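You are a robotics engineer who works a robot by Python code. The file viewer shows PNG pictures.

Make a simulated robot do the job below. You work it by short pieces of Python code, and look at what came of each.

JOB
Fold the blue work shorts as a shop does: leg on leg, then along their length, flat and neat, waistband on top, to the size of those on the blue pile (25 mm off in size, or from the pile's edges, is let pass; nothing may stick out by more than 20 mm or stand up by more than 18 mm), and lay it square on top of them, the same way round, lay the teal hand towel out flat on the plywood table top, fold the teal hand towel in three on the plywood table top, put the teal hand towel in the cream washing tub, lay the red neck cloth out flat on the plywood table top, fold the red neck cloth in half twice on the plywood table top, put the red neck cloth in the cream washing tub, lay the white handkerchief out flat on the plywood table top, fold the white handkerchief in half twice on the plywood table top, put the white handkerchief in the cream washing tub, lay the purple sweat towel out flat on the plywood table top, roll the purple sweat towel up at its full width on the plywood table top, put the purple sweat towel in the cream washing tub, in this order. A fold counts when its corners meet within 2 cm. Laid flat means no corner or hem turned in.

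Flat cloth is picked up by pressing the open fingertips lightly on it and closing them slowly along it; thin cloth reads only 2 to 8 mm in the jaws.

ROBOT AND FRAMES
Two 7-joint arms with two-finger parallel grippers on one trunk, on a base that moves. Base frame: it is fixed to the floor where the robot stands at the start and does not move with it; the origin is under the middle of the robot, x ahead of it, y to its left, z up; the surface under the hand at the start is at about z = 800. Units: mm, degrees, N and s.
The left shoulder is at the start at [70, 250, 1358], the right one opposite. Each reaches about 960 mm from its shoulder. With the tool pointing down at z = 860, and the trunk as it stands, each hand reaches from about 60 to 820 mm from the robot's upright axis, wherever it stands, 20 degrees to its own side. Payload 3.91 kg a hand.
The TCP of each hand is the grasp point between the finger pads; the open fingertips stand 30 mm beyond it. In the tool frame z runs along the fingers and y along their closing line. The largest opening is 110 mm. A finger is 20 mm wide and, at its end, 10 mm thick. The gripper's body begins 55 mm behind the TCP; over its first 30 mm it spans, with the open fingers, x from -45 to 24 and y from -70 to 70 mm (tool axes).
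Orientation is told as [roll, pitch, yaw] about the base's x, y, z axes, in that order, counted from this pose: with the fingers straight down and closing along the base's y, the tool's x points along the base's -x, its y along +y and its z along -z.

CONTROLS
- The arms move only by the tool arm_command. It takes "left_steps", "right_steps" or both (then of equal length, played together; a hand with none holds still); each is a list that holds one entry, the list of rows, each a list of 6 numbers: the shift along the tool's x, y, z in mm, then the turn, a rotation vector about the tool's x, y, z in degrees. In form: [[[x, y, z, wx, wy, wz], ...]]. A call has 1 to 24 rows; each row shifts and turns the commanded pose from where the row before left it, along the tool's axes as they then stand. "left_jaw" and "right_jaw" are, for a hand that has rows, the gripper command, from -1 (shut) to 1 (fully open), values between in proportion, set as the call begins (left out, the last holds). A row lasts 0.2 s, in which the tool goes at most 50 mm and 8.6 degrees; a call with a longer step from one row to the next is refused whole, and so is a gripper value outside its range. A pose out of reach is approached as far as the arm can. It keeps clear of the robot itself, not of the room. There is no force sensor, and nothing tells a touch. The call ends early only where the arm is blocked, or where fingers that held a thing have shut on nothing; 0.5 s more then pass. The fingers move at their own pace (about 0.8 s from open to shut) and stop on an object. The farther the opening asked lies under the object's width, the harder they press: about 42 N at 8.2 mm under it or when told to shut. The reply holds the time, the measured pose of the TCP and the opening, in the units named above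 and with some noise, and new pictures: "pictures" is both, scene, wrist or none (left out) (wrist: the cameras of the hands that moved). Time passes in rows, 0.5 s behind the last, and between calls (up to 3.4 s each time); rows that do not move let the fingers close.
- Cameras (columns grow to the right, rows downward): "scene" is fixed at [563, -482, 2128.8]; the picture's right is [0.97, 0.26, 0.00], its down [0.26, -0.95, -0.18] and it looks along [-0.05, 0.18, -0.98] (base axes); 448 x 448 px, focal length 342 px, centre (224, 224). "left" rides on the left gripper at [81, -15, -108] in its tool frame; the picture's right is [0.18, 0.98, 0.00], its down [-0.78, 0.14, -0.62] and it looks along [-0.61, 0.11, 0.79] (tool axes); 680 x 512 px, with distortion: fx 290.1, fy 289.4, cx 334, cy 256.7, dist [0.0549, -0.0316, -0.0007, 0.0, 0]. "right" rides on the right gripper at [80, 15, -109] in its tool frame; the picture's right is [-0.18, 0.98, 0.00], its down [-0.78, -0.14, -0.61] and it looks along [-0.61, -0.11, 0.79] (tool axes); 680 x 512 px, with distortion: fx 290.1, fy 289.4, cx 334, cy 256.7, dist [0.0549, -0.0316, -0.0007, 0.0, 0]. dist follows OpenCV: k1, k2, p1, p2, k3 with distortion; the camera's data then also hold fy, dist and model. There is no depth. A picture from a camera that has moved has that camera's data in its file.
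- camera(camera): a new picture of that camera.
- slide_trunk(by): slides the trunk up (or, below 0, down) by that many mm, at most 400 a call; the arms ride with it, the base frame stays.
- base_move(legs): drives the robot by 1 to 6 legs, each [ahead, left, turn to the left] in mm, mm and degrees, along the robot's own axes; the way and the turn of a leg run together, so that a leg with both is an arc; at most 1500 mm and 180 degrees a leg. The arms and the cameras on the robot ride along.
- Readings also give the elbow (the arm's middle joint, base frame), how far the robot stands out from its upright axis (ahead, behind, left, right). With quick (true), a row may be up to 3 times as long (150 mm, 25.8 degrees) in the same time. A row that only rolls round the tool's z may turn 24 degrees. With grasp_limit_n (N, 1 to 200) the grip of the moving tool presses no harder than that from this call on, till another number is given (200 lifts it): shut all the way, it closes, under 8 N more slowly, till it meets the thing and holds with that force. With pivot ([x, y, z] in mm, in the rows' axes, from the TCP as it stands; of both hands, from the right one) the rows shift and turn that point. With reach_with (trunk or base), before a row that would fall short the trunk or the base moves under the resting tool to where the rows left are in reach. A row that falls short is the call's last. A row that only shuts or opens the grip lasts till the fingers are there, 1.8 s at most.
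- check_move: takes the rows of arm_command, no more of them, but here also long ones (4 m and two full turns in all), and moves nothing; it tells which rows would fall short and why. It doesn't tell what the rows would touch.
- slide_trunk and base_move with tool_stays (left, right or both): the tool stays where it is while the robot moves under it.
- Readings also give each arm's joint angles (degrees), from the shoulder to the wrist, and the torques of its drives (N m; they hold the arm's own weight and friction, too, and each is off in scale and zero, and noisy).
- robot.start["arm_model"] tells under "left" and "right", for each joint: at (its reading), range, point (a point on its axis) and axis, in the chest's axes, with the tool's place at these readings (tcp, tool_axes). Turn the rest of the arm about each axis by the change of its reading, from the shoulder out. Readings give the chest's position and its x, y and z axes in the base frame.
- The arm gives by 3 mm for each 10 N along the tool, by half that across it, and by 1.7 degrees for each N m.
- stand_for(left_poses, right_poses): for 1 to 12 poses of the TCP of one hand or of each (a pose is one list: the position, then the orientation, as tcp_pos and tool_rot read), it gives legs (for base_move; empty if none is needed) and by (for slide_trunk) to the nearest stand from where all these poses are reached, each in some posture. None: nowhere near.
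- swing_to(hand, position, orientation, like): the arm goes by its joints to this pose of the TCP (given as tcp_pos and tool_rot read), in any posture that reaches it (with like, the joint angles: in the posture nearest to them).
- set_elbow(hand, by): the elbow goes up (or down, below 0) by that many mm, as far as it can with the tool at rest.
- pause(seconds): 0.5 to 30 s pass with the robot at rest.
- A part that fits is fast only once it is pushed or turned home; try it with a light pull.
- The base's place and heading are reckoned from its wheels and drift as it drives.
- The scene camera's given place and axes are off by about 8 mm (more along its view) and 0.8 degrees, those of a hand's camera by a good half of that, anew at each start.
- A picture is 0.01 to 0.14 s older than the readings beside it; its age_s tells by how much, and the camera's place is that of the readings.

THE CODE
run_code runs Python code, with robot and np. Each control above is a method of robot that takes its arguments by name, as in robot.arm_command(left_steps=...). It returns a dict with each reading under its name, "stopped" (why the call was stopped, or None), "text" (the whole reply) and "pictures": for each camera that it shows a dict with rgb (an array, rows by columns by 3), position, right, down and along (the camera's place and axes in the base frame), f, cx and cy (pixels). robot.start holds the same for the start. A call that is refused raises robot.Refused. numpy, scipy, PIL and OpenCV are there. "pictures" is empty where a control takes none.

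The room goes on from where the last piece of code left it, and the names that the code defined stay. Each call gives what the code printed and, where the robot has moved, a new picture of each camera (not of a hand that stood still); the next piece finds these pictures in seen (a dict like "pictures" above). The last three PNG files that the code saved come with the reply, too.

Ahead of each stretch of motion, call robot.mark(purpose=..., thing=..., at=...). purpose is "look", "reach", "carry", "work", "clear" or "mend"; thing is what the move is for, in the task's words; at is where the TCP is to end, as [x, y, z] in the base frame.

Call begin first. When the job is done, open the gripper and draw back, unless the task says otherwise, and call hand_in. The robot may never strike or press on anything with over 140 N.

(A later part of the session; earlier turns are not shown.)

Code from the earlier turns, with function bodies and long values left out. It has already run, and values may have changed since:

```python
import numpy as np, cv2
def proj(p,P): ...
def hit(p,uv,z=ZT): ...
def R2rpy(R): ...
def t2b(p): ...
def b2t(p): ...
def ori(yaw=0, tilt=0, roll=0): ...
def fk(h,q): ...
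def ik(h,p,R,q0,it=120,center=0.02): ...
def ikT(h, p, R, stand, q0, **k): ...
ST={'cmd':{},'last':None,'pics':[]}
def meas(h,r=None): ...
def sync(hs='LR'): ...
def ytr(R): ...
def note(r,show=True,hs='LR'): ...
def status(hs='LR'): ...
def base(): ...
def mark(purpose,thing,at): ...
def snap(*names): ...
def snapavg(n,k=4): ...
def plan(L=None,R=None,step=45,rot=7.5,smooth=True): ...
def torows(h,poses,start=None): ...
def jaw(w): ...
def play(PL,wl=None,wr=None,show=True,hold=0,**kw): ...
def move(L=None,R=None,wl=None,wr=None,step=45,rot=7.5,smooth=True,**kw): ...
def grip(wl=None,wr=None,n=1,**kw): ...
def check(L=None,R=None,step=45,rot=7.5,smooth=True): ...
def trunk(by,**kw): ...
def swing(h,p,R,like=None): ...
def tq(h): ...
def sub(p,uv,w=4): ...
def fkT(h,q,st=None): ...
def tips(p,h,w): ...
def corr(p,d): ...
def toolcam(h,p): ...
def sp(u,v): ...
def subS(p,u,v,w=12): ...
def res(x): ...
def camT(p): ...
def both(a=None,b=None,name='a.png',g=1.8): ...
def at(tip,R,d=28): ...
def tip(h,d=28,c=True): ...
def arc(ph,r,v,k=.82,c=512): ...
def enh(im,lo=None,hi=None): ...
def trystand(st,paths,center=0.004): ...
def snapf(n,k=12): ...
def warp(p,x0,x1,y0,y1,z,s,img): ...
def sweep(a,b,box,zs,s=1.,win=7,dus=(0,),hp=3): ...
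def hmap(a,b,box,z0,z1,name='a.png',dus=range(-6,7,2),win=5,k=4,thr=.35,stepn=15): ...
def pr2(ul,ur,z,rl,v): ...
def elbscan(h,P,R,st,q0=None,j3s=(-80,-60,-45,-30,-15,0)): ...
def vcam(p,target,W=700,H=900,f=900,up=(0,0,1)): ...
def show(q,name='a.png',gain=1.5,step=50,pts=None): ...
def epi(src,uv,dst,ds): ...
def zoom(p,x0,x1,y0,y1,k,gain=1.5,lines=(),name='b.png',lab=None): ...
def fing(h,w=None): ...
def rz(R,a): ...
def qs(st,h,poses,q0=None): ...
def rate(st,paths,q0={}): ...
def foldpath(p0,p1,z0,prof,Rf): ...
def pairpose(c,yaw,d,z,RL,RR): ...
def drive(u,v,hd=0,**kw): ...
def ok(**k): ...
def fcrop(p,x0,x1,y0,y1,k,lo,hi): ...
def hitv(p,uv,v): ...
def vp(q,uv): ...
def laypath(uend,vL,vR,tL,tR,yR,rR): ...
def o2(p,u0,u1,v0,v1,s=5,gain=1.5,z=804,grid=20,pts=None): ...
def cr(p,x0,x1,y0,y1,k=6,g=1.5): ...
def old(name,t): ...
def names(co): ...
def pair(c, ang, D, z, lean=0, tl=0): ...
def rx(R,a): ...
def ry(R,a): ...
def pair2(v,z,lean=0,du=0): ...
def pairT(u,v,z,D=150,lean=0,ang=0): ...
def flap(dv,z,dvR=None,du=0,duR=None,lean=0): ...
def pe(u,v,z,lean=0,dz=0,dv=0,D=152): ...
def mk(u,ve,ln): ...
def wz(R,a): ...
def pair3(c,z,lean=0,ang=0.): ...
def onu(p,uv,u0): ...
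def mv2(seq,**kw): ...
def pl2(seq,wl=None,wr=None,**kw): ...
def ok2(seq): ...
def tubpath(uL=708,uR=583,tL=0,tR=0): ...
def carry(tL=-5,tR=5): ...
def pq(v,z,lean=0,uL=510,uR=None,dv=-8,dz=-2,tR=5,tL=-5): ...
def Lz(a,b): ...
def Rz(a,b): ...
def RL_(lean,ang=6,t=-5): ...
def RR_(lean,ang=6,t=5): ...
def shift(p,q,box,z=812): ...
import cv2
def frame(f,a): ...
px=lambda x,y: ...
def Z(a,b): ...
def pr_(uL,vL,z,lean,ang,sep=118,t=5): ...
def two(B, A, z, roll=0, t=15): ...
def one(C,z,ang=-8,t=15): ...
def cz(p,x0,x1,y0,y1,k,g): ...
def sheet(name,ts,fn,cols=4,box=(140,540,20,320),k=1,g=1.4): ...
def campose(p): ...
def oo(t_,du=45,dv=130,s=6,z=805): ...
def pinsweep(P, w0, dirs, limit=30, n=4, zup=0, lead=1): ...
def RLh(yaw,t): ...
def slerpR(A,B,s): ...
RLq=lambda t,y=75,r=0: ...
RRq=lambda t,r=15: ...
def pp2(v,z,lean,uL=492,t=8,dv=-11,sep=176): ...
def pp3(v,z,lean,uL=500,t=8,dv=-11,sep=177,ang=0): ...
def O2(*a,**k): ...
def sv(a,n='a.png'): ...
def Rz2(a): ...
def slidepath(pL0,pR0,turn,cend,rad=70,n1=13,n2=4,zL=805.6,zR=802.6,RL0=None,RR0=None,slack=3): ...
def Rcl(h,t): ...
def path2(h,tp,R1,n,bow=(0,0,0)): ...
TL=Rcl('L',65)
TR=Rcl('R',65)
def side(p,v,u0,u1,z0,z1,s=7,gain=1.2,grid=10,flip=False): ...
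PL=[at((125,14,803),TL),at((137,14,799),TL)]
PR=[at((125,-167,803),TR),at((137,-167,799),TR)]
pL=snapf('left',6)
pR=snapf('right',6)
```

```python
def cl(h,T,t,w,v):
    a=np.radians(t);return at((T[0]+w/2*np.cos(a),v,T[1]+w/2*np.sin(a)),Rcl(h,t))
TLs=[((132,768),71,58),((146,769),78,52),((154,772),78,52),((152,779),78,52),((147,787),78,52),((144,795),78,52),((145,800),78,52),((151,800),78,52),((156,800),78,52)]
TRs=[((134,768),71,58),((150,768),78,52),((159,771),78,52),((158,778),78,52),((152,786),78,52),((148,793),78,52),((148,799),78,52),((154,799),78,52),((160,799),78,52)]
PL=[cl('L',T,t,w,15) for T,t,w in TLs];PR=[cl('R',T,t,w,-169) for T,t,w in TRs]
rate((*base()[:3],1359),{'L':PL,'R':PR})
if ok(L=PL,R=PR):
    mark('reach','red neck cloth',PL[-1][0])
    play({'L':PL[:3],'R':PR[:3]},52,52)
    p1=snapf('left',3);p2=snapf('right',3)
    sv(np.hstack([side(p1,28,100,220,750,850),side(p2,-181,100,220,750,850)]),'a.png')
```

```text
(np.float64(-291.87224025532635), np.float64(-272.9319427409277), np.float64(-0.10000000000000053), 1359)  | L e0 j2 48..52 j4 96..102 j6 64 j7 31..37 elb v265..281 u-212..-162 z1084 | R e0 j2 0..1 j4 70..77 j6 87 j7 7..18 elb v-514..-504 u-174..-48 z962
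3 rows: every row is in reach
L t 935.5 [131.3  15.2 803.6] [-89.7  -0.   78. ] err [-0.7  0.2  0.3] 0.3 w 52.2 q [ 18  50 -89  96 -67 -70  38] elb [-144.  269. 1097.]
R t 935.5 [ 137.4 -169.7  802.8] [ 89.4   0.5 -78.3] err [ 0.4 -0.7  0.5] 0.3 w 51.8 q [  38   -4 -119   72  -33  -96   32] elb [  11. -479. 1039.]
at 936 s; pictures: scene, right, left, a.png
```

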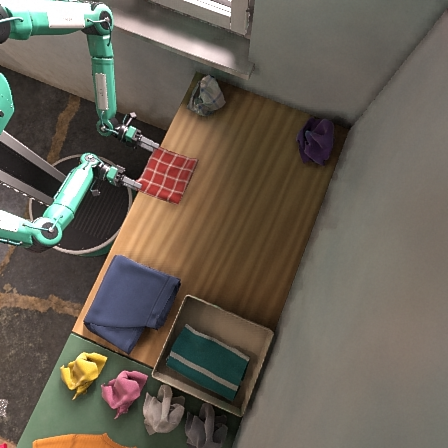

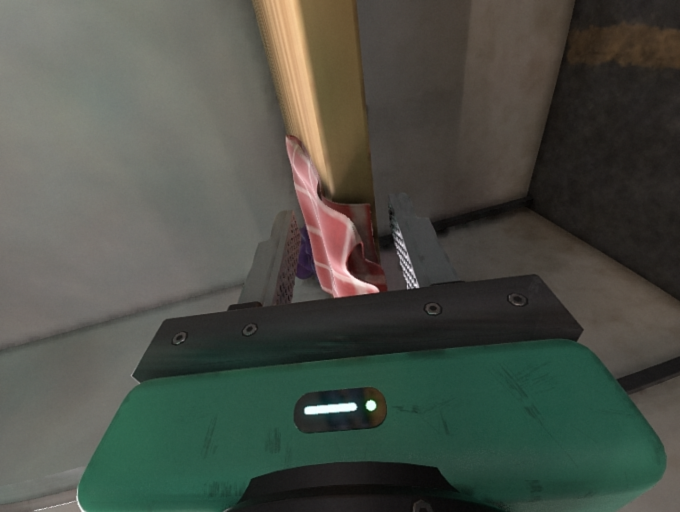

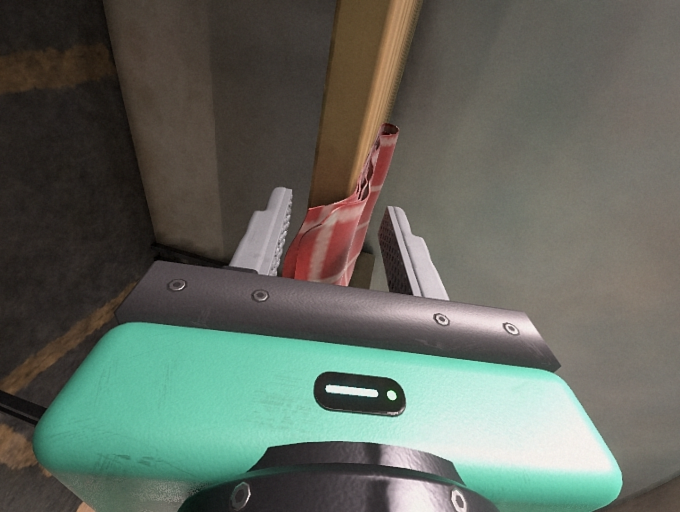

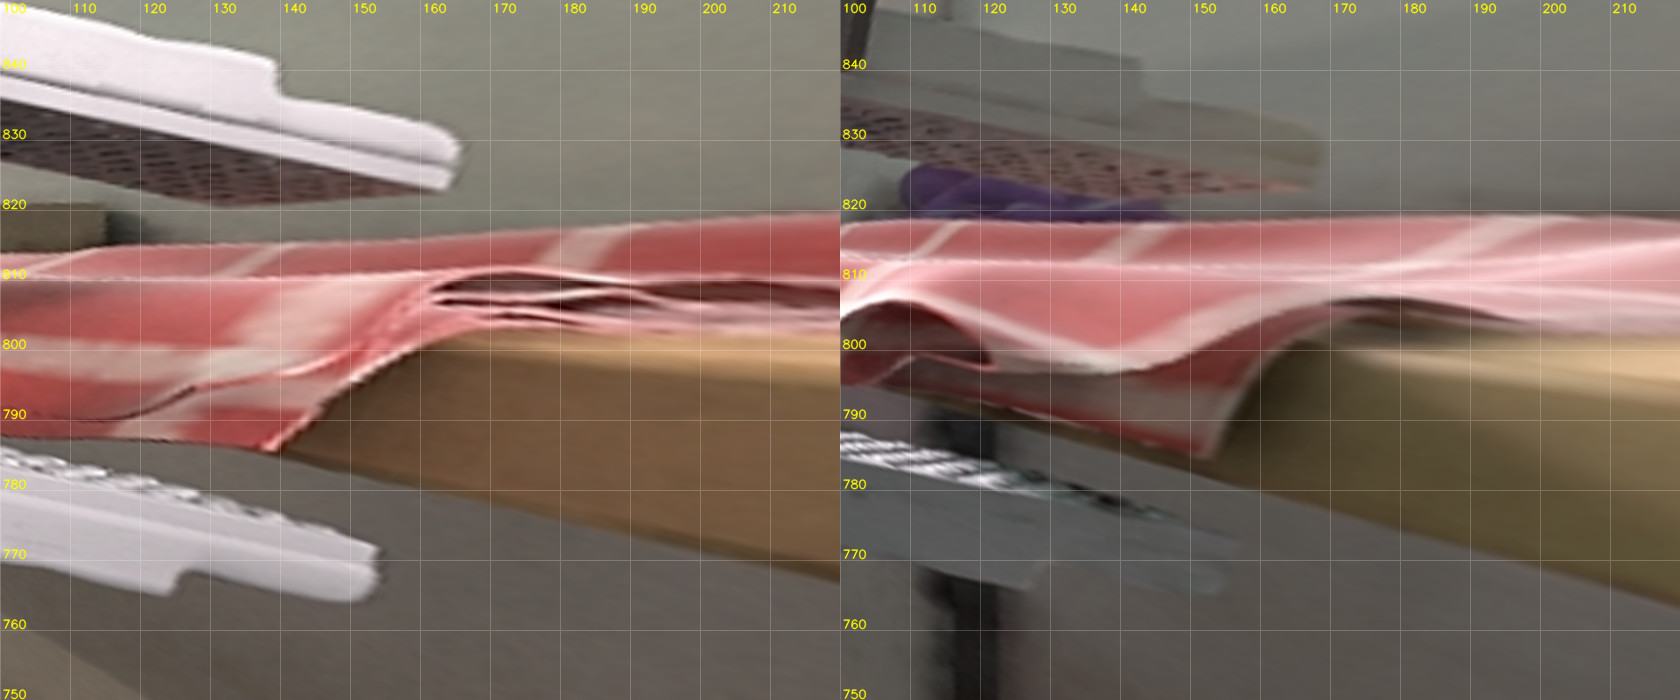

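```python
TLs=[(155,774),(155,781),(151,788),(148,795),(148,801),(153,801),(158,801)]
TRs=[(164,773),(164,781),(159,789),(155,796),(155,801),(160,801),(164,801)]
PL=[cl('L',T,78,52,15) for T in TLs];PR=[cl('R',T,78,52,-169) for T in TRs]
if ok(L=PL,R=PR):
    play({'L':PL,'R':PR},None,None)
    p1=snapf('left',3);p2=snapf('right',3)
    sv(np.hstack([side(p1,28,100,220,750,850),side(p2,-181,100,220,750,850)]),'a.png')
    sv(np.hstack([cr(p1,260,460,140,300,4,1.1),cr(p2,240,440,140,300,4,1.3)]),'b.png')
```

```text
2 rows: every row is in reach
t: 937.9
left_tcp_pos: [137.2, -2.9, 832.8]
left_tool_rot: [77.8, 0.0, -97.2]
left_width: 52.2
left_joint angles: [17.7, 52.2, -87.6, 102.5, -65.5, -69.7, 34.7]
left_joint torques: [5.82, 11.6, 4.94, 5.78, -0.72, -0.71, 0.07]
left_elbow: [-108.9, 299.2, 1110.8]
right_tcp_pos: [120.2, -187.3, 813.1]
right_tool_rot: [-75.2, 0.0, 82.8]
right_width: 59.5
right_joint angles: [39.8, -2.1, -118.4, 76.1, -30.4, -95.6, 30.1]
right_joint torques: [49.01, -20.46, 13.11, 12.39, -11.12, -12.16, -0.32]
right_elbow: [-42.9, -488.0, 1047.0]
left joints allow a turn about the tool's z of: [220.0, -140.0]
right
L t 937.9 [136.4  15.  832.8] [-89.7   0.   77.8] err [0.4 0.  0.5] 0.4 w 52.2 q [ 18  52 -88 102 -66 -70  35] elb [-147.  282. 1111.]
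R t 937.9 [ 143.6 -170.   813.1] [ 90.3   0.  -75.2] err [  1.6  -1.  -19.2] 2.8 w 59.5 q [  40   -2 -118   76  -30  -96   30] elb [  21. -489. 1047.]
Traceback (most recent call last):
  File "code437", line 5, in <module>
    play({'L':PL,'R':PR},None,None)
    ~~~~^^^^^^^^^^^^^^^^^^^^^^^^^^^
RuntimeError: move fell short
at 938 s; pictures: scene, right, left
```

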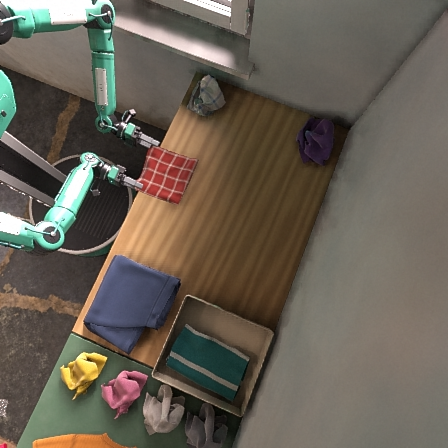

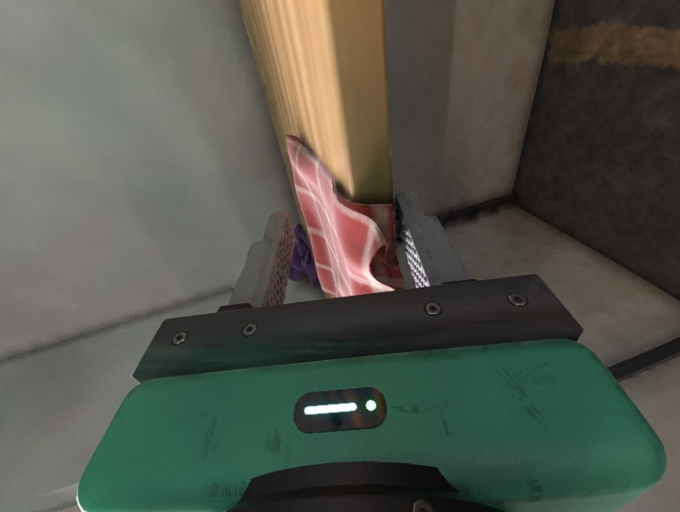

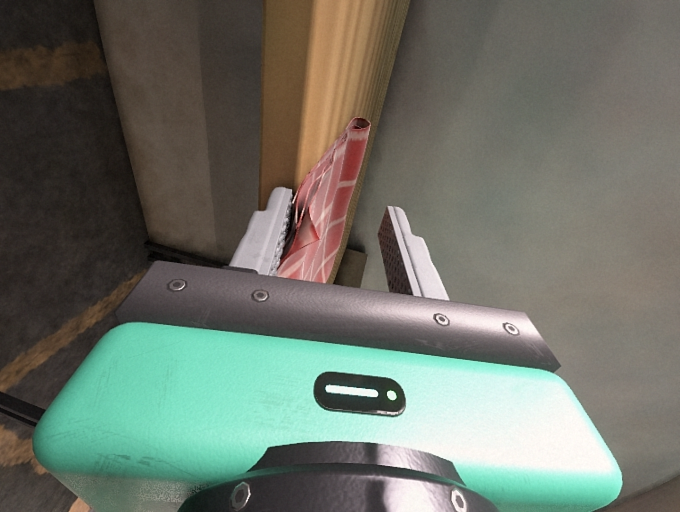

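```python
print(ST['last'].get('stopped'));print(ST['last']['text'][:2500] if 'text' in ST['last'] else ST['last'].keys())
```

```text
None
t: 937.9
left_tcp_pos: [137.2, -2.9, 832.8]
left_tool_rot: [77.8, 0.0, -97.2]
left_width: 52.2
left_joint angles: [17.7, 52.2, -87.6, 102.5, -65.5, -69.7, 34.7]
left_joint torques: [5.82, 11.6, 4.94, 5.78, -0.72, -0.71, 0.07]
left_elbow: [-108.9, 299.2, 1110.8]
right_tcp_pos: [120.2, -187.3, 813.1]
right_tool_rot: [-75.2, 0.0, 82.8]
right_width: 59.5
right_joint angles: [39.8, -2.1, -118.4, 76.1, -30.4, -95.6, 30.1]
right_joint torques: [49.01, -20.46, 13.11, 12.39, -11.12, -12.16, -0.32]
right_elbow: [-42.9, -488.0, 1047.0]
left joints allow a turn about the tool's z of: [220.0, -140.0]
right joints allow a turn about the tool's z of: [160.0, -220.0]
trunk travel left (down, up): [-794.0, 146.0]
robot x, y, heading: [-325.1, -232.5, -7.6]
stands out: [480.0, 290.0, 630.0, 310.0]
chest position: [-319.1, -227.1, 1358.9]
chest axes: [[0.9916, -0.1289, -0.0077], [0.1289, 0.9917, -0.0039], [0.0081, 0.0029, 1.0]]
at 938 s; pictures: none, as the robot has not moved
```

```python
PR=[cl('R',T,78,52,-169) for T in [(163,773),(162,772),(157,773)]]
mark('mend','right fingertip under the table edge',PR[-1][0])
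play({'R':PR},None,None)
p1=snapf('left',3);p2=snapf('right',3)
sv(np.hstack([side(p1,28,100,220,750,850),side(p2,-181,100,220,750,850)]),'a.png')
sv(np.hstack([cr(p1,240,440,140,300,4,1.1),cr(p2,260,460,140,300,4,1.3)]),'b.png')
print([l for l in ST['last']['text'].split('\n') if 'torq' in l])
```

```text
R t 939.2 [ 140.6 -169.9  810.1] [ 90.4  -0.5 -79.3] err [ 5.6 -0.9  5.8] 1.3 w 56.3 q [  38   -3 -120   73  -34  -97   32] elb [  14. -480. 1042.]
['left_joint torques: [5.99, 12.88, 4.97, 5.96, -0.81, -0.81, 0.07]', 'right_joint torques: [29.14, -20.39, 8.25, 12.58, -7.22, -8.43, -0.35]']
at 939 s; pictures: scene, right, a.png, b.png
```

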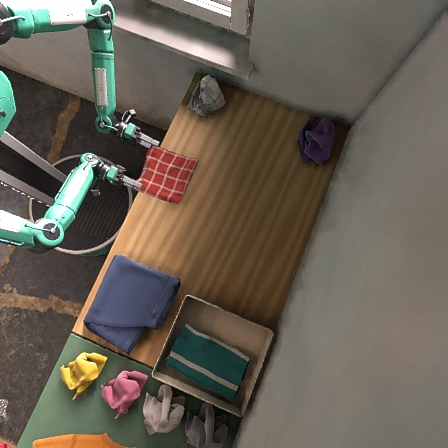

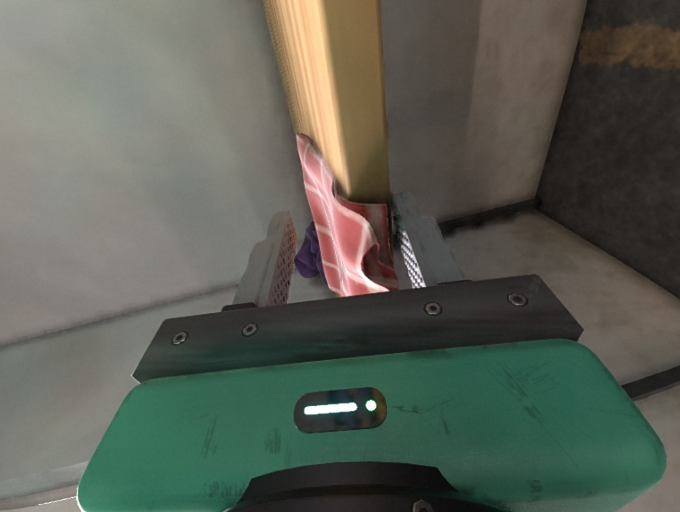

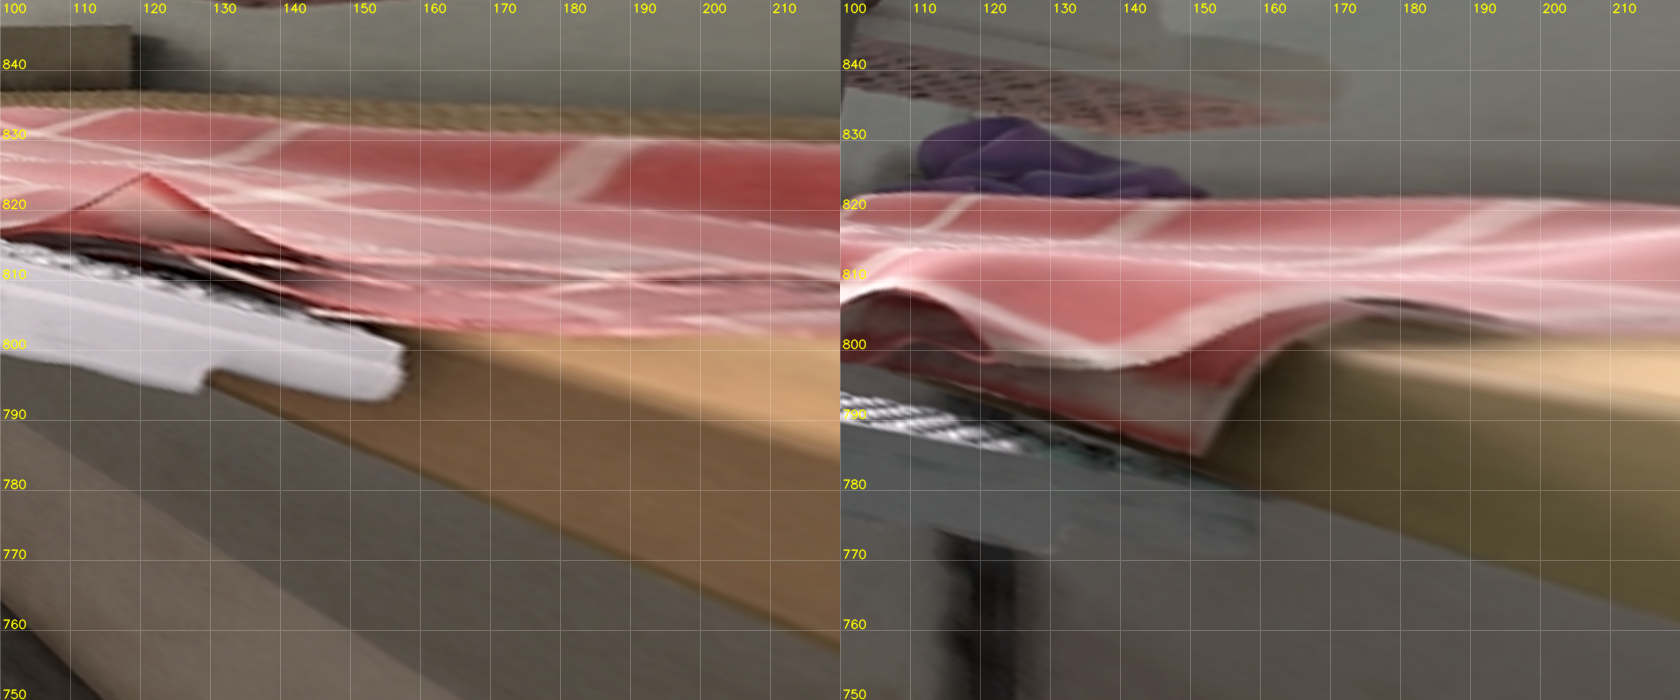

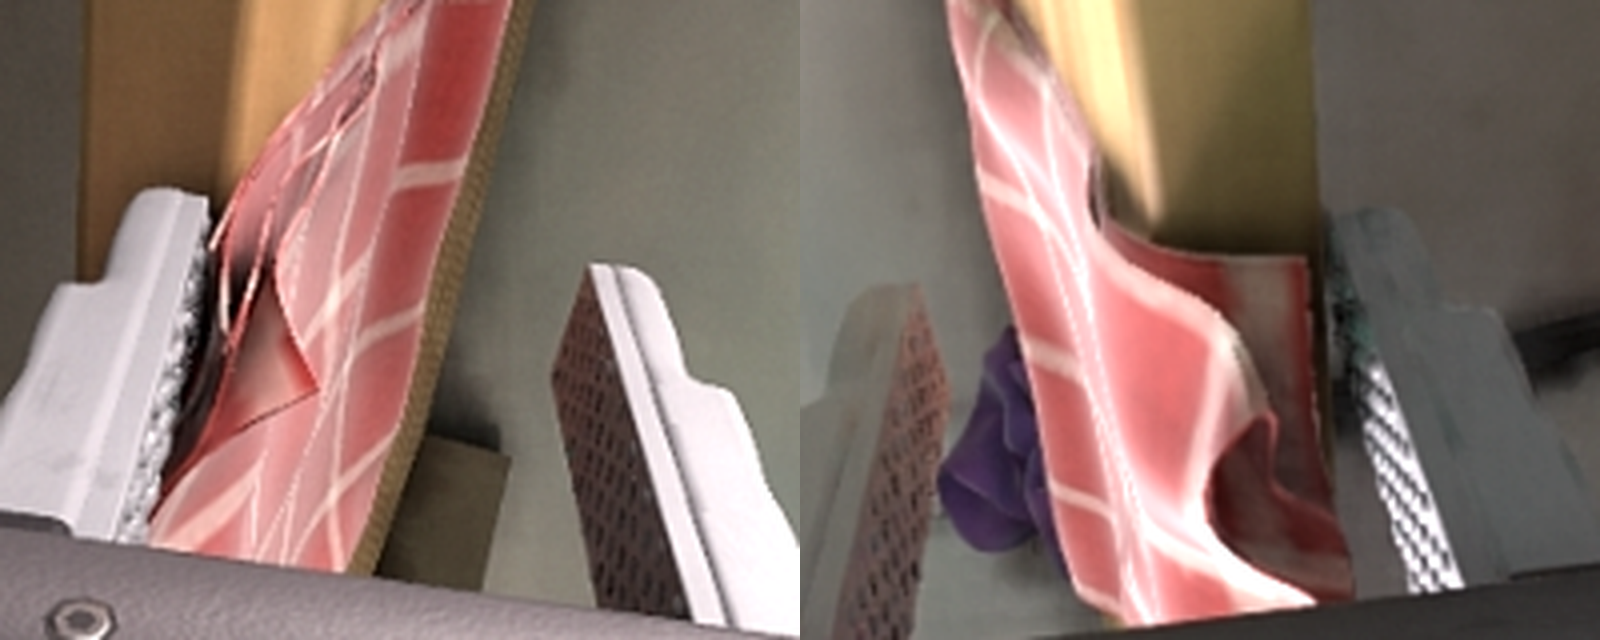

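```python
status()
r=robot.camera(camera='right');print([l for l in r['text'].split('\n') if 'right_' in l])
```

```text
L t 939.2 [136.4  14.7 832.4] [-89.7   0.   77.8] err [ 0.  -0.3 -0.4] 0.0 w 52.2 q [ 18  52 -88 102 -66 -70  35] elb [-147.  282. 1111.]
R t 939.2 [ 140.6 -169.9  810.1] [ 90.4  -0.5 -79.3] err [ 5.6 -0.9  5.8] 1.3 w 56.3 q [  38   -3 -120   73  -34  -97   32] elb [  14. -480. 1042.]
[]
at 939 s; pictures: none, as the robot has not moved
```

```python
PR=[cl('R',T,78,52,-169) for T in [(155,768),(152,768)]]
play({'R':PR},None,None,hold=2)
print([l for l in ST['last']['text'].split('\n') if 'torq' in l])
p2=snapf('right',3)
sv(side(p2,-181,100,220,750,850),'a.png')
```

```text
t: 941.2
left_tcp_pos: [135.2, -3.2, 833.2]
left_tool_rot: [78.0, 0.1, -97.2]
left_width: 52.2
left_joint angles: [17.9, 52.1, -87.5, 101.9, -65.4, -69.3, 35.1]
left_joint torques: [6.7, 11.99, 5.13, 5.98, -0.8, -0.67, 0.08]
left_elbow: [-108.8, 298.1, 1111.2]
right_tcp_pos: [105.8, -183.8, 818.2]
right_tool_rot: [-80.7, 0.0, 82.1]
right_width: 51.5
right_joint angles: [38.0, -3.7, -119.7, 73.2, -34.8, -99.1, 31.1]
right_joint torques: [19.42, -9.37, 4.52, 4.08, -0.92, -0.88, -0.18]
right_elbow: [-51.9, -476.0, 1040.1]
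right joints allow a turn about the tool's z of: [160.0, -220.0]
trunk trav
L t 941.2 [134.5  14.5 833.2] [-90.2  -0.5  78. ] err [-1.9 -0.6  0.4] 0.2 w 52.2 q [ 18  52 -88 102 -65 -69  35] elb [-147.  281. 1111.]
R t 941.2 [ 128.9 -168.4  818.2] [ 89.6   0.  -80.7] err [-1.1  0.6 18.9] 2.7 w 51.5 q [  38   -4 -120   73  -35  -99   31] elb [  11. -479. 1040.]
Traceback (most recent call last):
  File "code441", line 2, in <module>
    play({'R':PR},None,None,hold=2)
    ~~~~^^^^^^^^^^^^^^^^^^^^^^^^^^^
RuntimeError: move fell short
at 941 s; pictures: scene, right
```

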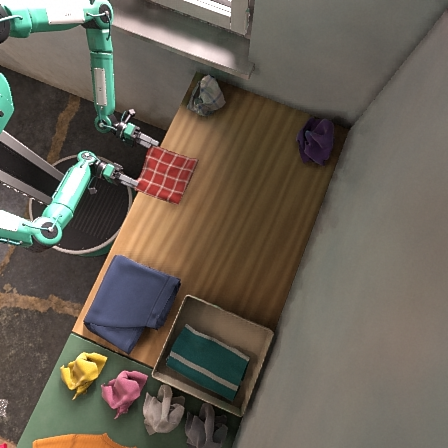

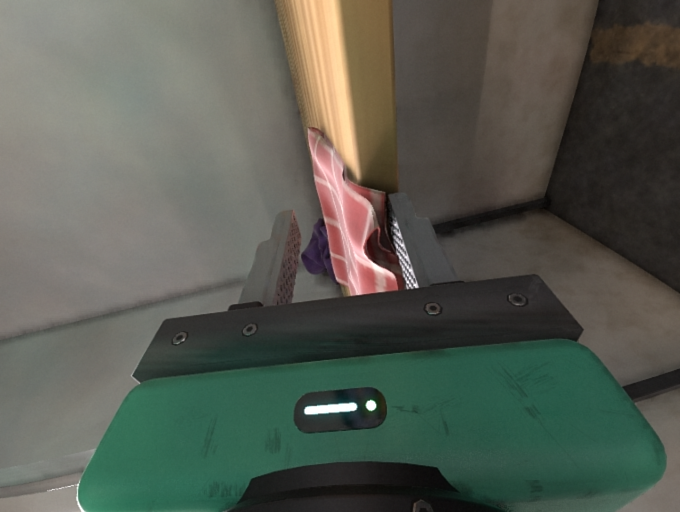

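```python
sync();status();print(base())
p1=snapf('left',3);p2=snapf('right',3)
sv(np.hstack([side(p1,28,100,220,750,850),side(p2,-181,100,220,750,850)]),'a.png')
sv(np.hstack([cr(p1,240,440,140,300,4,1.1),cr(p2,260,460,140,300,4,1.3)]),'b.png')
print(tip('L'),tip('R'))
```

```text
L t 941.2 [134.5  14.5 833.2] [-90.2  -0.5  78. ] err [0. 0. 0.] 0.0 w 52.2 q [ 18  52 -88 102 -65 -69  35] elb [-147.  281. 1111.]
R t 941.2 [ 128.9 -168.4  818.2] [ 89.6   0.  -80.7] err [0. 0. 0.] 0.0 w 51.5 q [  38   -4 -120   73  -35  -99   31] elb [  11. -479. 1040.]
[-291.9 -272.9   -0.1 1359.4]
[161.8  14.6 827.4] [ 156.5 -168.6  813.7]
at 941 s; pictures: a.png, b.png
```

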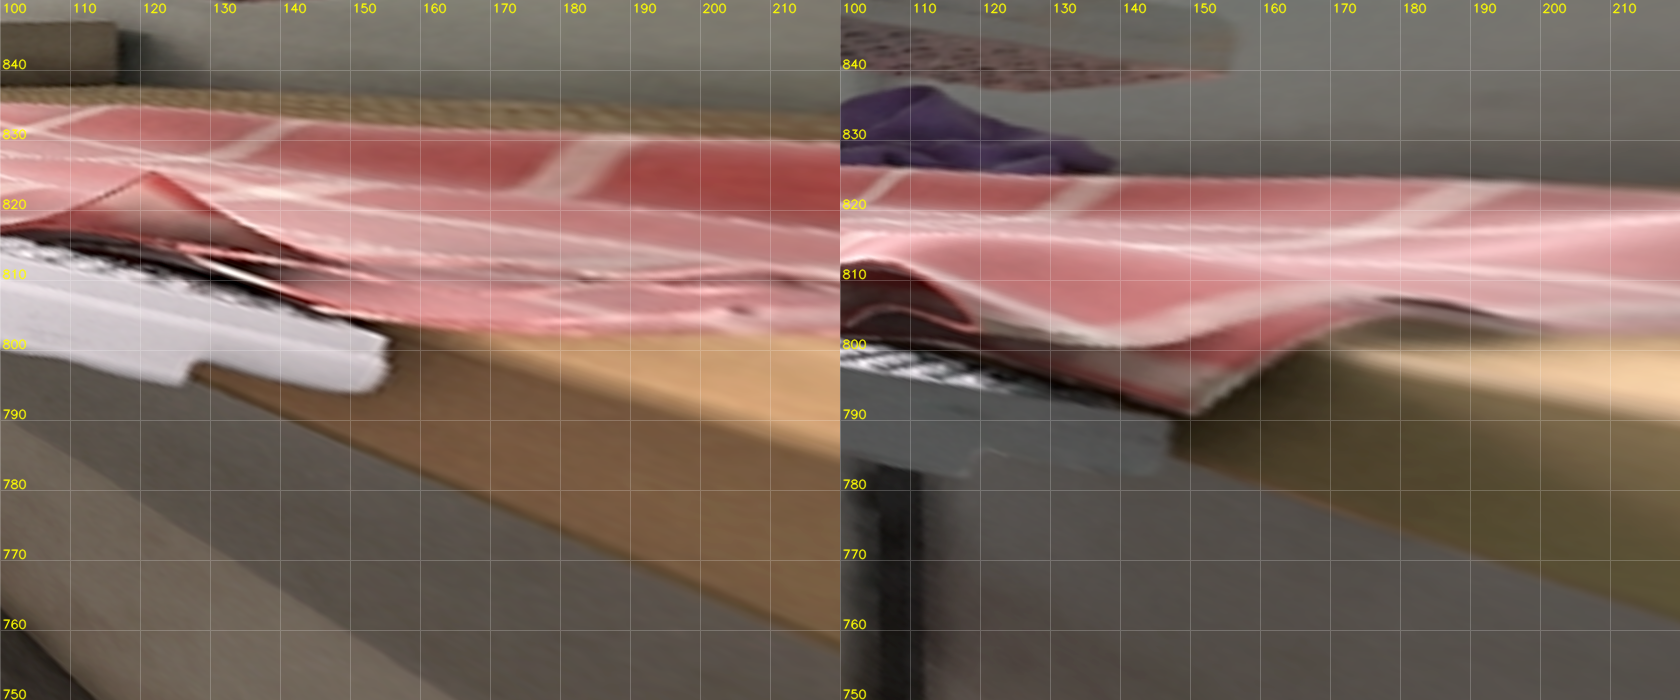

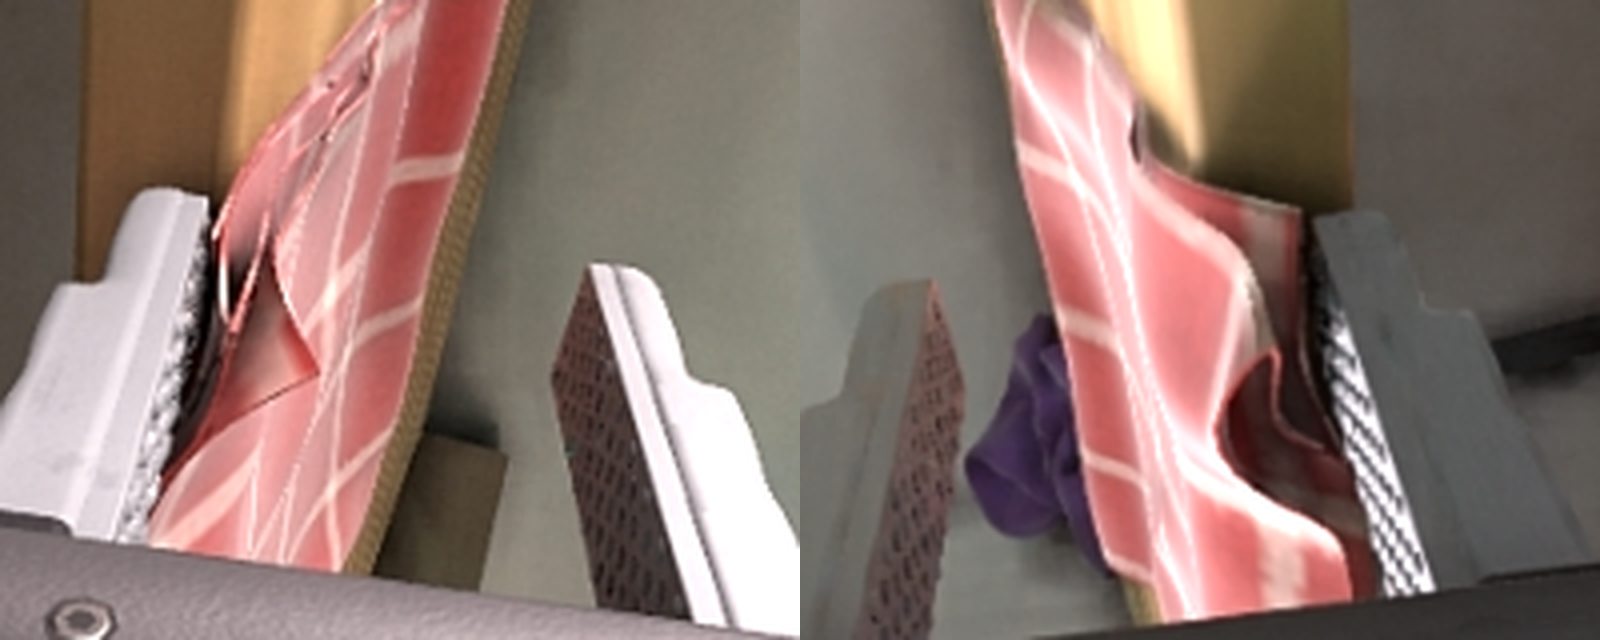

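```python
PR=[cl('R',T,t,52,-169) for T,t in [((153,794),80),((152,801),79),((152,804),78),((156,804),78),((158,804),78)]]
if ok(R=PR):
    mark('reach','red neck cloth',PR[-1][0])
    play({'R':PR},None,None)
p2=snapf('right',3)
sv(side(p2,-181,100,220,750,850),'a.png');sv(cr(p2,260,460,140,300,4,1.3),'b.png')
```

```text
1 rows: every row is in reach
R t 942.5 [ 136.6 -168.7  835.3] [ 89.6   0.5 -78.3] err [0.6 0.3 0. ] 0.3 w 51.5 q [  41   -2 -119   78  -32  -99   29] elb [  26. -488. 1050.]
at 943 s; pictures: scene, right, a.png, b.png
```

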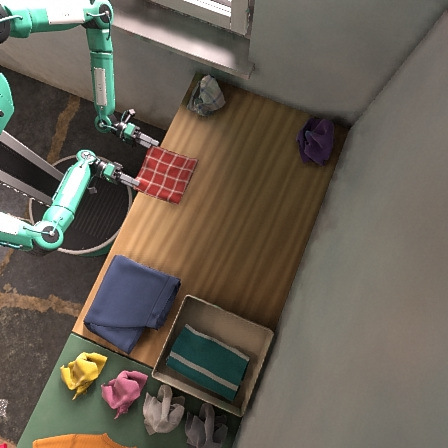

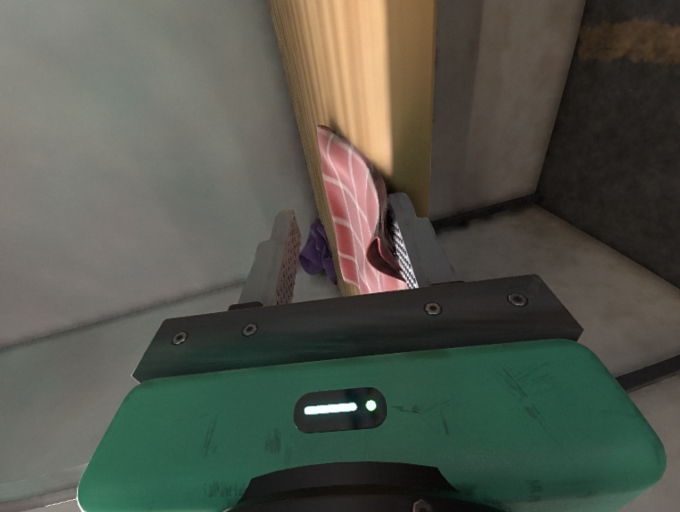

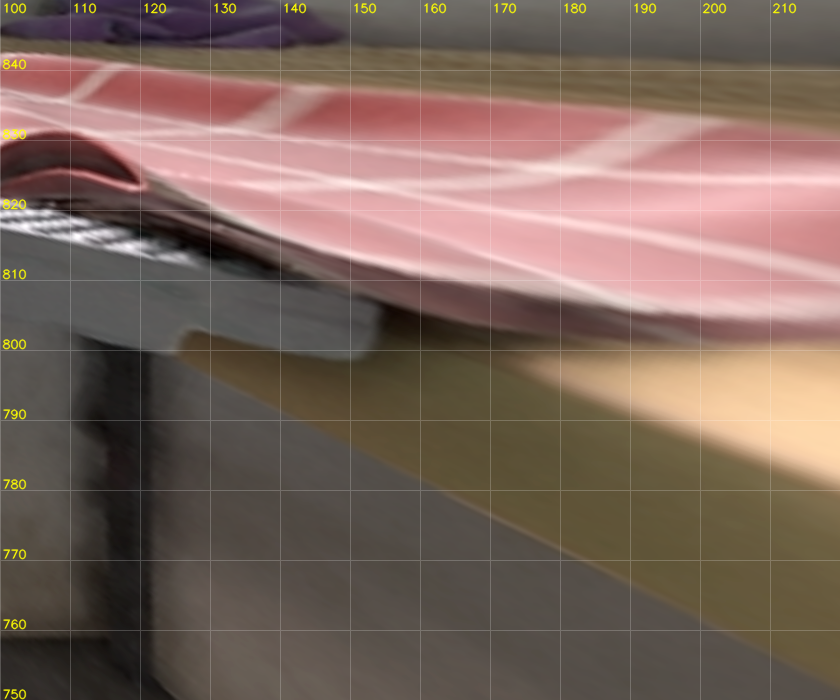

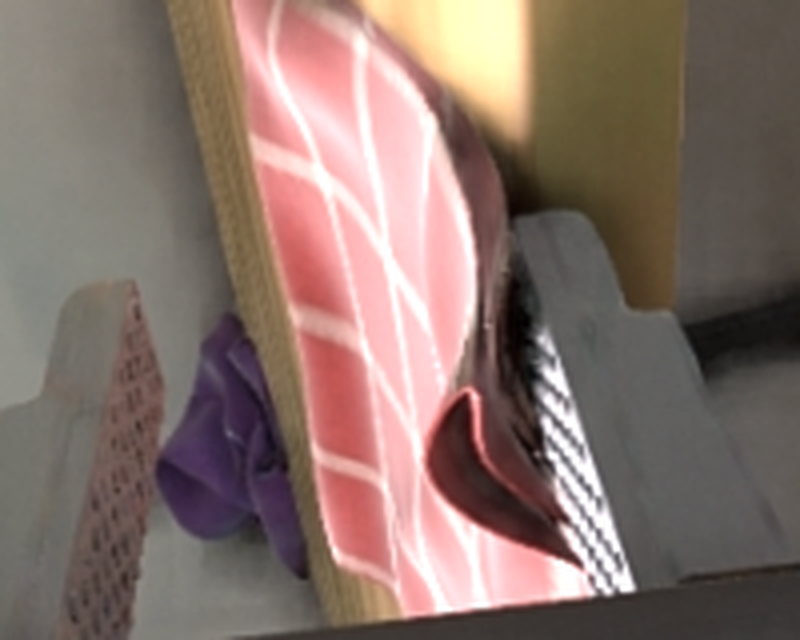

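```python
l0=tip('L');r0=tip('R');RLe=ST['cmd']['L'][1];RRe=ST['cmd']['R'][1]
dn=np.array([-np.cos(np.radians(78)),0,-np.sin(np.radians(78))])
PL=[at(l0+dn*k,RLe) for k in (8,16,18)];PR=[at(r0+dn*k,RRe) for k in (9,18,21)]
print(PL[-1][0]+28*RLe[:,2],PR[-1][0]+28*RRe[:,2])
if ok(L=PL,R=PR):
    play({'L':PL,'R':PR},0,0,hold=1,grasp_limit_n=200)
p1=snapf('left',3);p2=snapf('right',3)
sv(np.hstack([cr(p1,240,440,140,300,4,1.1),cr(p2,240,440,140,300,4,1.3)]),'b.png')
```

```text
[158.1  14.6 809.8] [ 159.  -169.   808.9]
1 rows: every row is in reach
L t 944.4 [132.4  15.5 814.9] [-89.5   0.5  78. ] err [ 1.7  1.  -0.7] 0.4 w 3.2 q [ 17  51 -88  99 -67 -69  37] elb [-147.  275. 1103.]
R t 944.4 [ 132.  -168.7  815.7] [ 90.1  -0.  -78.3] err [0.3 0.3 1. ] 0.3 w 2.9 q [  39   -3 -119   74  -33  -98   31] elb [  15. -482. 1042.]
at 944 s; pictures: scene, right, left, b.png
```

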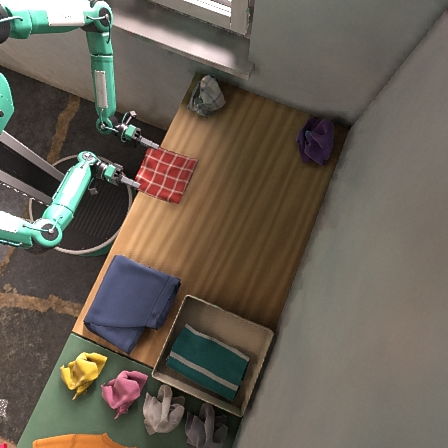

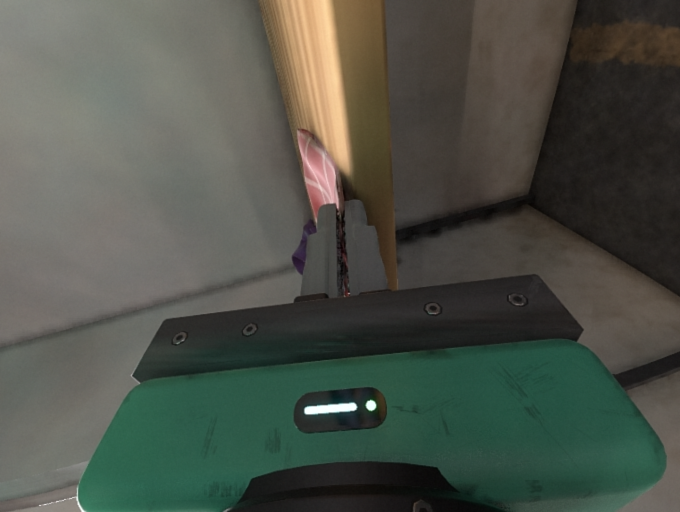

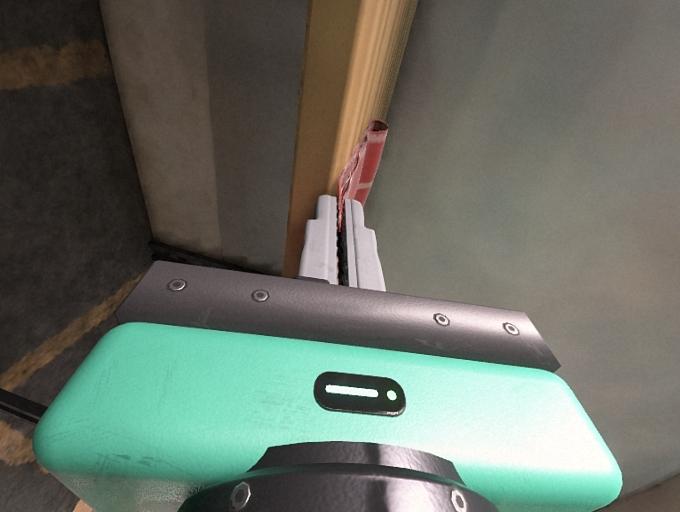

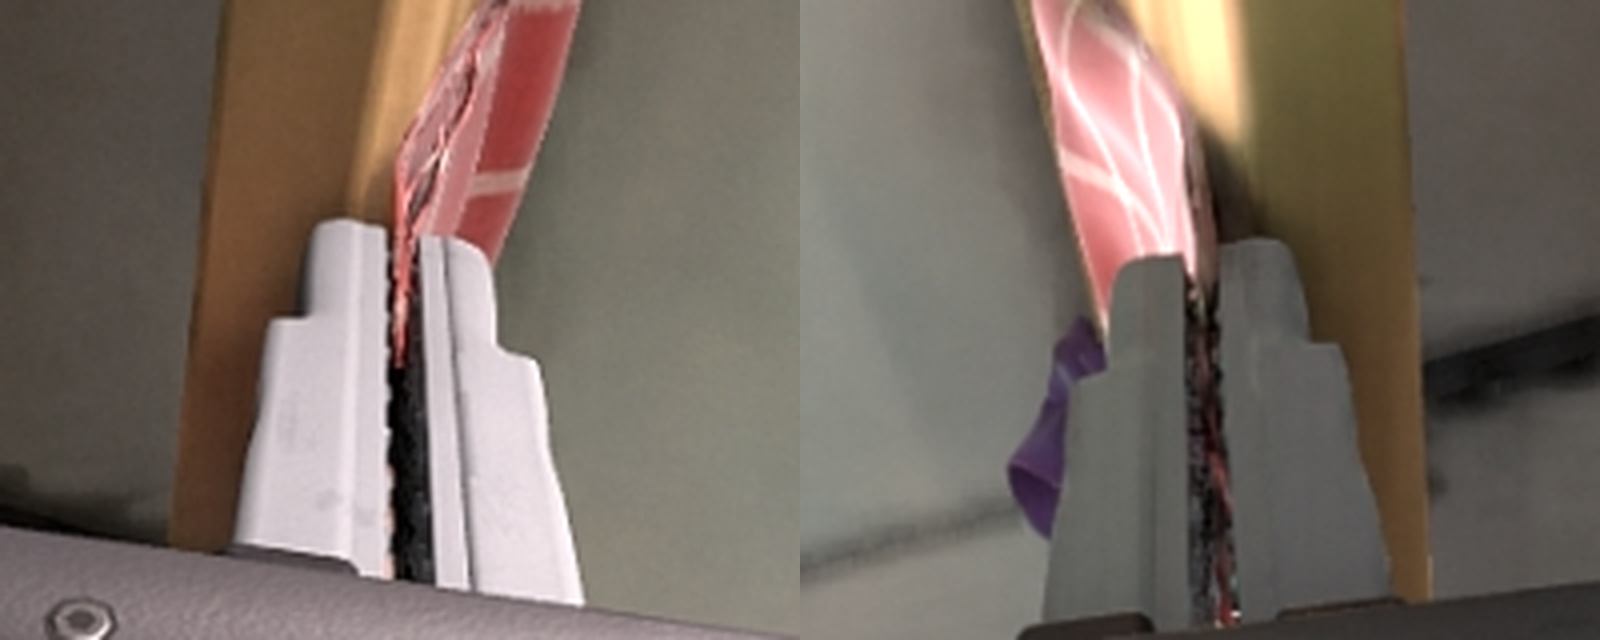

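```python
def pair(u,vL,z,t,sep=181.5,dzR=0,duR=1): return at((u,vL,z),Rcl('L',t)),at((u+duR,vL-sep,z+dzR),Rcl('R',t))
W=[(159,14.6,818,77),(165,14,836,73),(178,14,860,67),(196,14,886,60),(220,14,914,53),(248,14,942,46),(278,12,968,39),(308,8,994,33),(332,0,1020,28),(348,-14,1046,24),(356,-36,1070,21),(360,-62,1087,20),(362,-86,1096,20),(362,-104,1100,20),(362,-112,1100,20)]
PP=[pair(*w) for w in W];PL=[p[0] for p in PP];PR=[p[1] for p in PP]
rate((*base()[:3],1359),{'L':PL,'R':PR})
if ok(L=PL,R=PR):
    mark('carry','red neck cloth',PL[-1][0])
    play({'L':PL,'R':PR},None,None)
p1=snapf('left',2);p2=snapf('right',2)
lay=((600,1100,20),(785,1095,32),(790,1010,32),(700,930,28),(620,850,20),(605,835,15))
for st in [(-29,-466,0,1359),(-15,-480,0,1359),(-15,-480,0,1300)]:
    rate(st,{'L':[at((u,-574,z),Rcl('L',t)) for u,z,t in lay],'R':[at((u,-754,z),Rcl('R',t)) for u,z,t in lay]})
```

```text
(np.float64(-291.87224025532635), np.float64(-272.9319427409277), np.float64(-0.10000000000000053), 1359)  | L e0 j2 38..60 j4 100..121 j6 83 j7 -36..34 elb v208..315 u-167..101 z1103 | R e0 j2 -3..19 j4 76..96 j6 98 j7 -33..18 elb v-640..-479 u-106..158 z976
11 rows: every row is in reach
L t 948.0 [ 353.6 -112.1 1126.7] [-90.3  -0.   20.1] err [ 1.1 -0.1  0.4] 0.3 w 3.2 q [ 75  37 -78 101  61 -86 -28] elb [  93.  204. 1277.]
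R t 948.0 [ 352.9 -294.  1127.8] [ 90.1   0.1 -20.4] err [-0.5 -0.5  1.5] 0.4 w 2.9 q [ 70  18 -70  93  51 -95 -24] elb [ 138. -627. 1230.]
(-29, -466, 0, 1359)  | L e0 j2 -11..3 j4 34..82 j6 87 j7 -33..-10 elb v-318..-214 u370..436 z1136 | R e0 j2 35..53 j4 69..107 j6 83 j7 -53..-39 elb v-1025..-929 u269..352 z1155
(-15, -480, 0, 1359)  | L e0 j2 -6..5 j4 44..87 j6 88 j7 -29..-8 elb v-297..-211 u384..450 z1132 | R e0 j2 35..53 j4 73..110 j6 84 j7 -49..-36 elb v-1038..-948 u281..363 z1154
(-15, -480, 0, 1300)  | L e0 j2 -5..5 j4 49..87 j6 90 j7 -28..-8 elb v-285..-210 u408..454 z1112 | R e0 j2 37..53 j4 76..110 j6 89 j7 -50..-36 elb v-1039..-958 u288..369 z1130
at 948 s; pictures: scene, right, left
```

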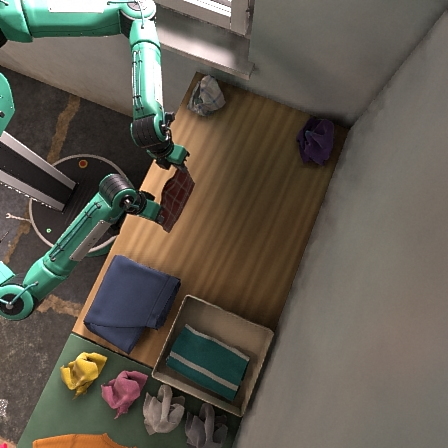

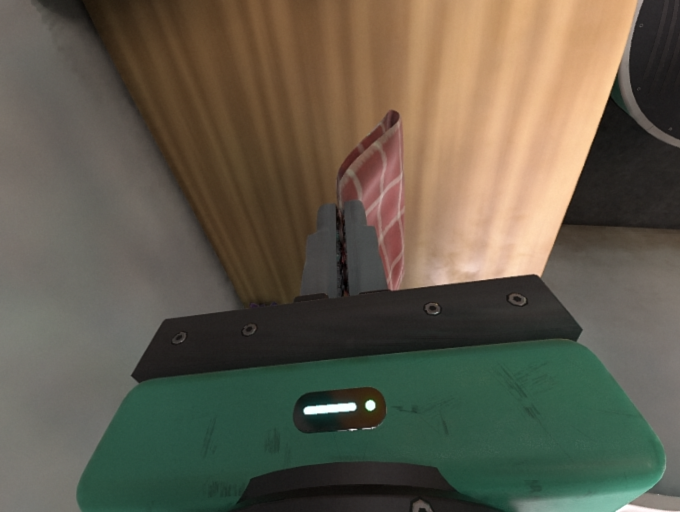

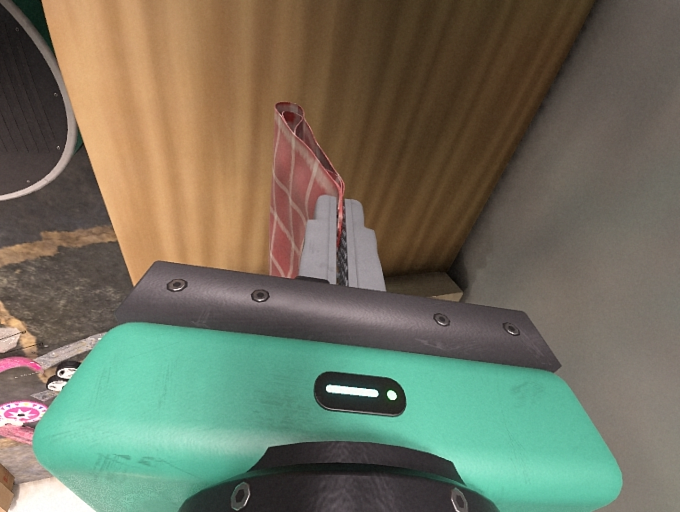

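```python
mark('carry','red neck cloth',(760,-660,1120))
drive(-18,-478,0)
l0=tip('L');r0=tip('R');print(l0,r0)
tgt=np.array([745,-572,1090.])
n=10
PL=[];PR=[]
for i in range(1,n+1):
    s=i/n;e=s*s*(3-2*s)
    dd=(tgt-l0)*e;t=20+10*e
    PL.append(at(l0+dd,Rcl('L',t)));PR.append(at(r0+dd,Rcl('R',t)))
if ok(L=PL,R=PR): play({'L':PL,'R':PR},None,None,hold=2)
pL=snapf('left',3);pR=snapf('right',3);pS=snapf('scene',4)
sv(O2(pL,480,880,-820,-430,s=2.5,z=826,gain=1.5,grid=20),'a.png')
sv(O2(pR,480,880,-820,-430,s=2.5,z=826,gain=1.5,grid=20),'b.png')
print(tip('L'),tip('R'))
```

```text
L t 951.4 [ 624.2 -316.7 1126.7] [-90.1  -0.1  20.1] err [0. 0. 0.] 0.0 w 3.2 q [ 75  37 -78 101  61 -86 -28] elb [ 363.   -1. 1277.]
R t 951.4 [ 624.7 -498.1 1128.2] [ 90.3   0.1 -20.1] err [0. 0. 0.] 0.0 w 2.9 q [ 70  18 -70  93  52 -96 -24] elb [ 411. -832. 1230.]
base [ -27.7 -477.4    0.1 1358.3]
[ 633.8 -316.7 1100.4] [ 634.3 -498.  1101.9]
7 rows: every row is in reach
L t 954.9 [ 731.6 -570.7 1113.3] [-89.7   0.2  29.9] err [ 0.6  1.3 -0.9] 0.3 w 3.2 q [ 78  -1 -82  61  48 -77 -26] elb [ 435. -255. 1276.]
R t 954.9 [ 732.  -752.6 1114.9] [ 90.3  -0.1 -30.1] err [ 0.5  0.7 -0.8] 0.2 w 2.9 q [ 67  41 -66  86  52 -74 -48] elb [ 339. -976. 1243.]
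[ 745. -572. 1090.] [ 745.5 -753.3 1091.5]
at 955 s; pictures: scene, right, left, a.png, _o.png, b.png
```

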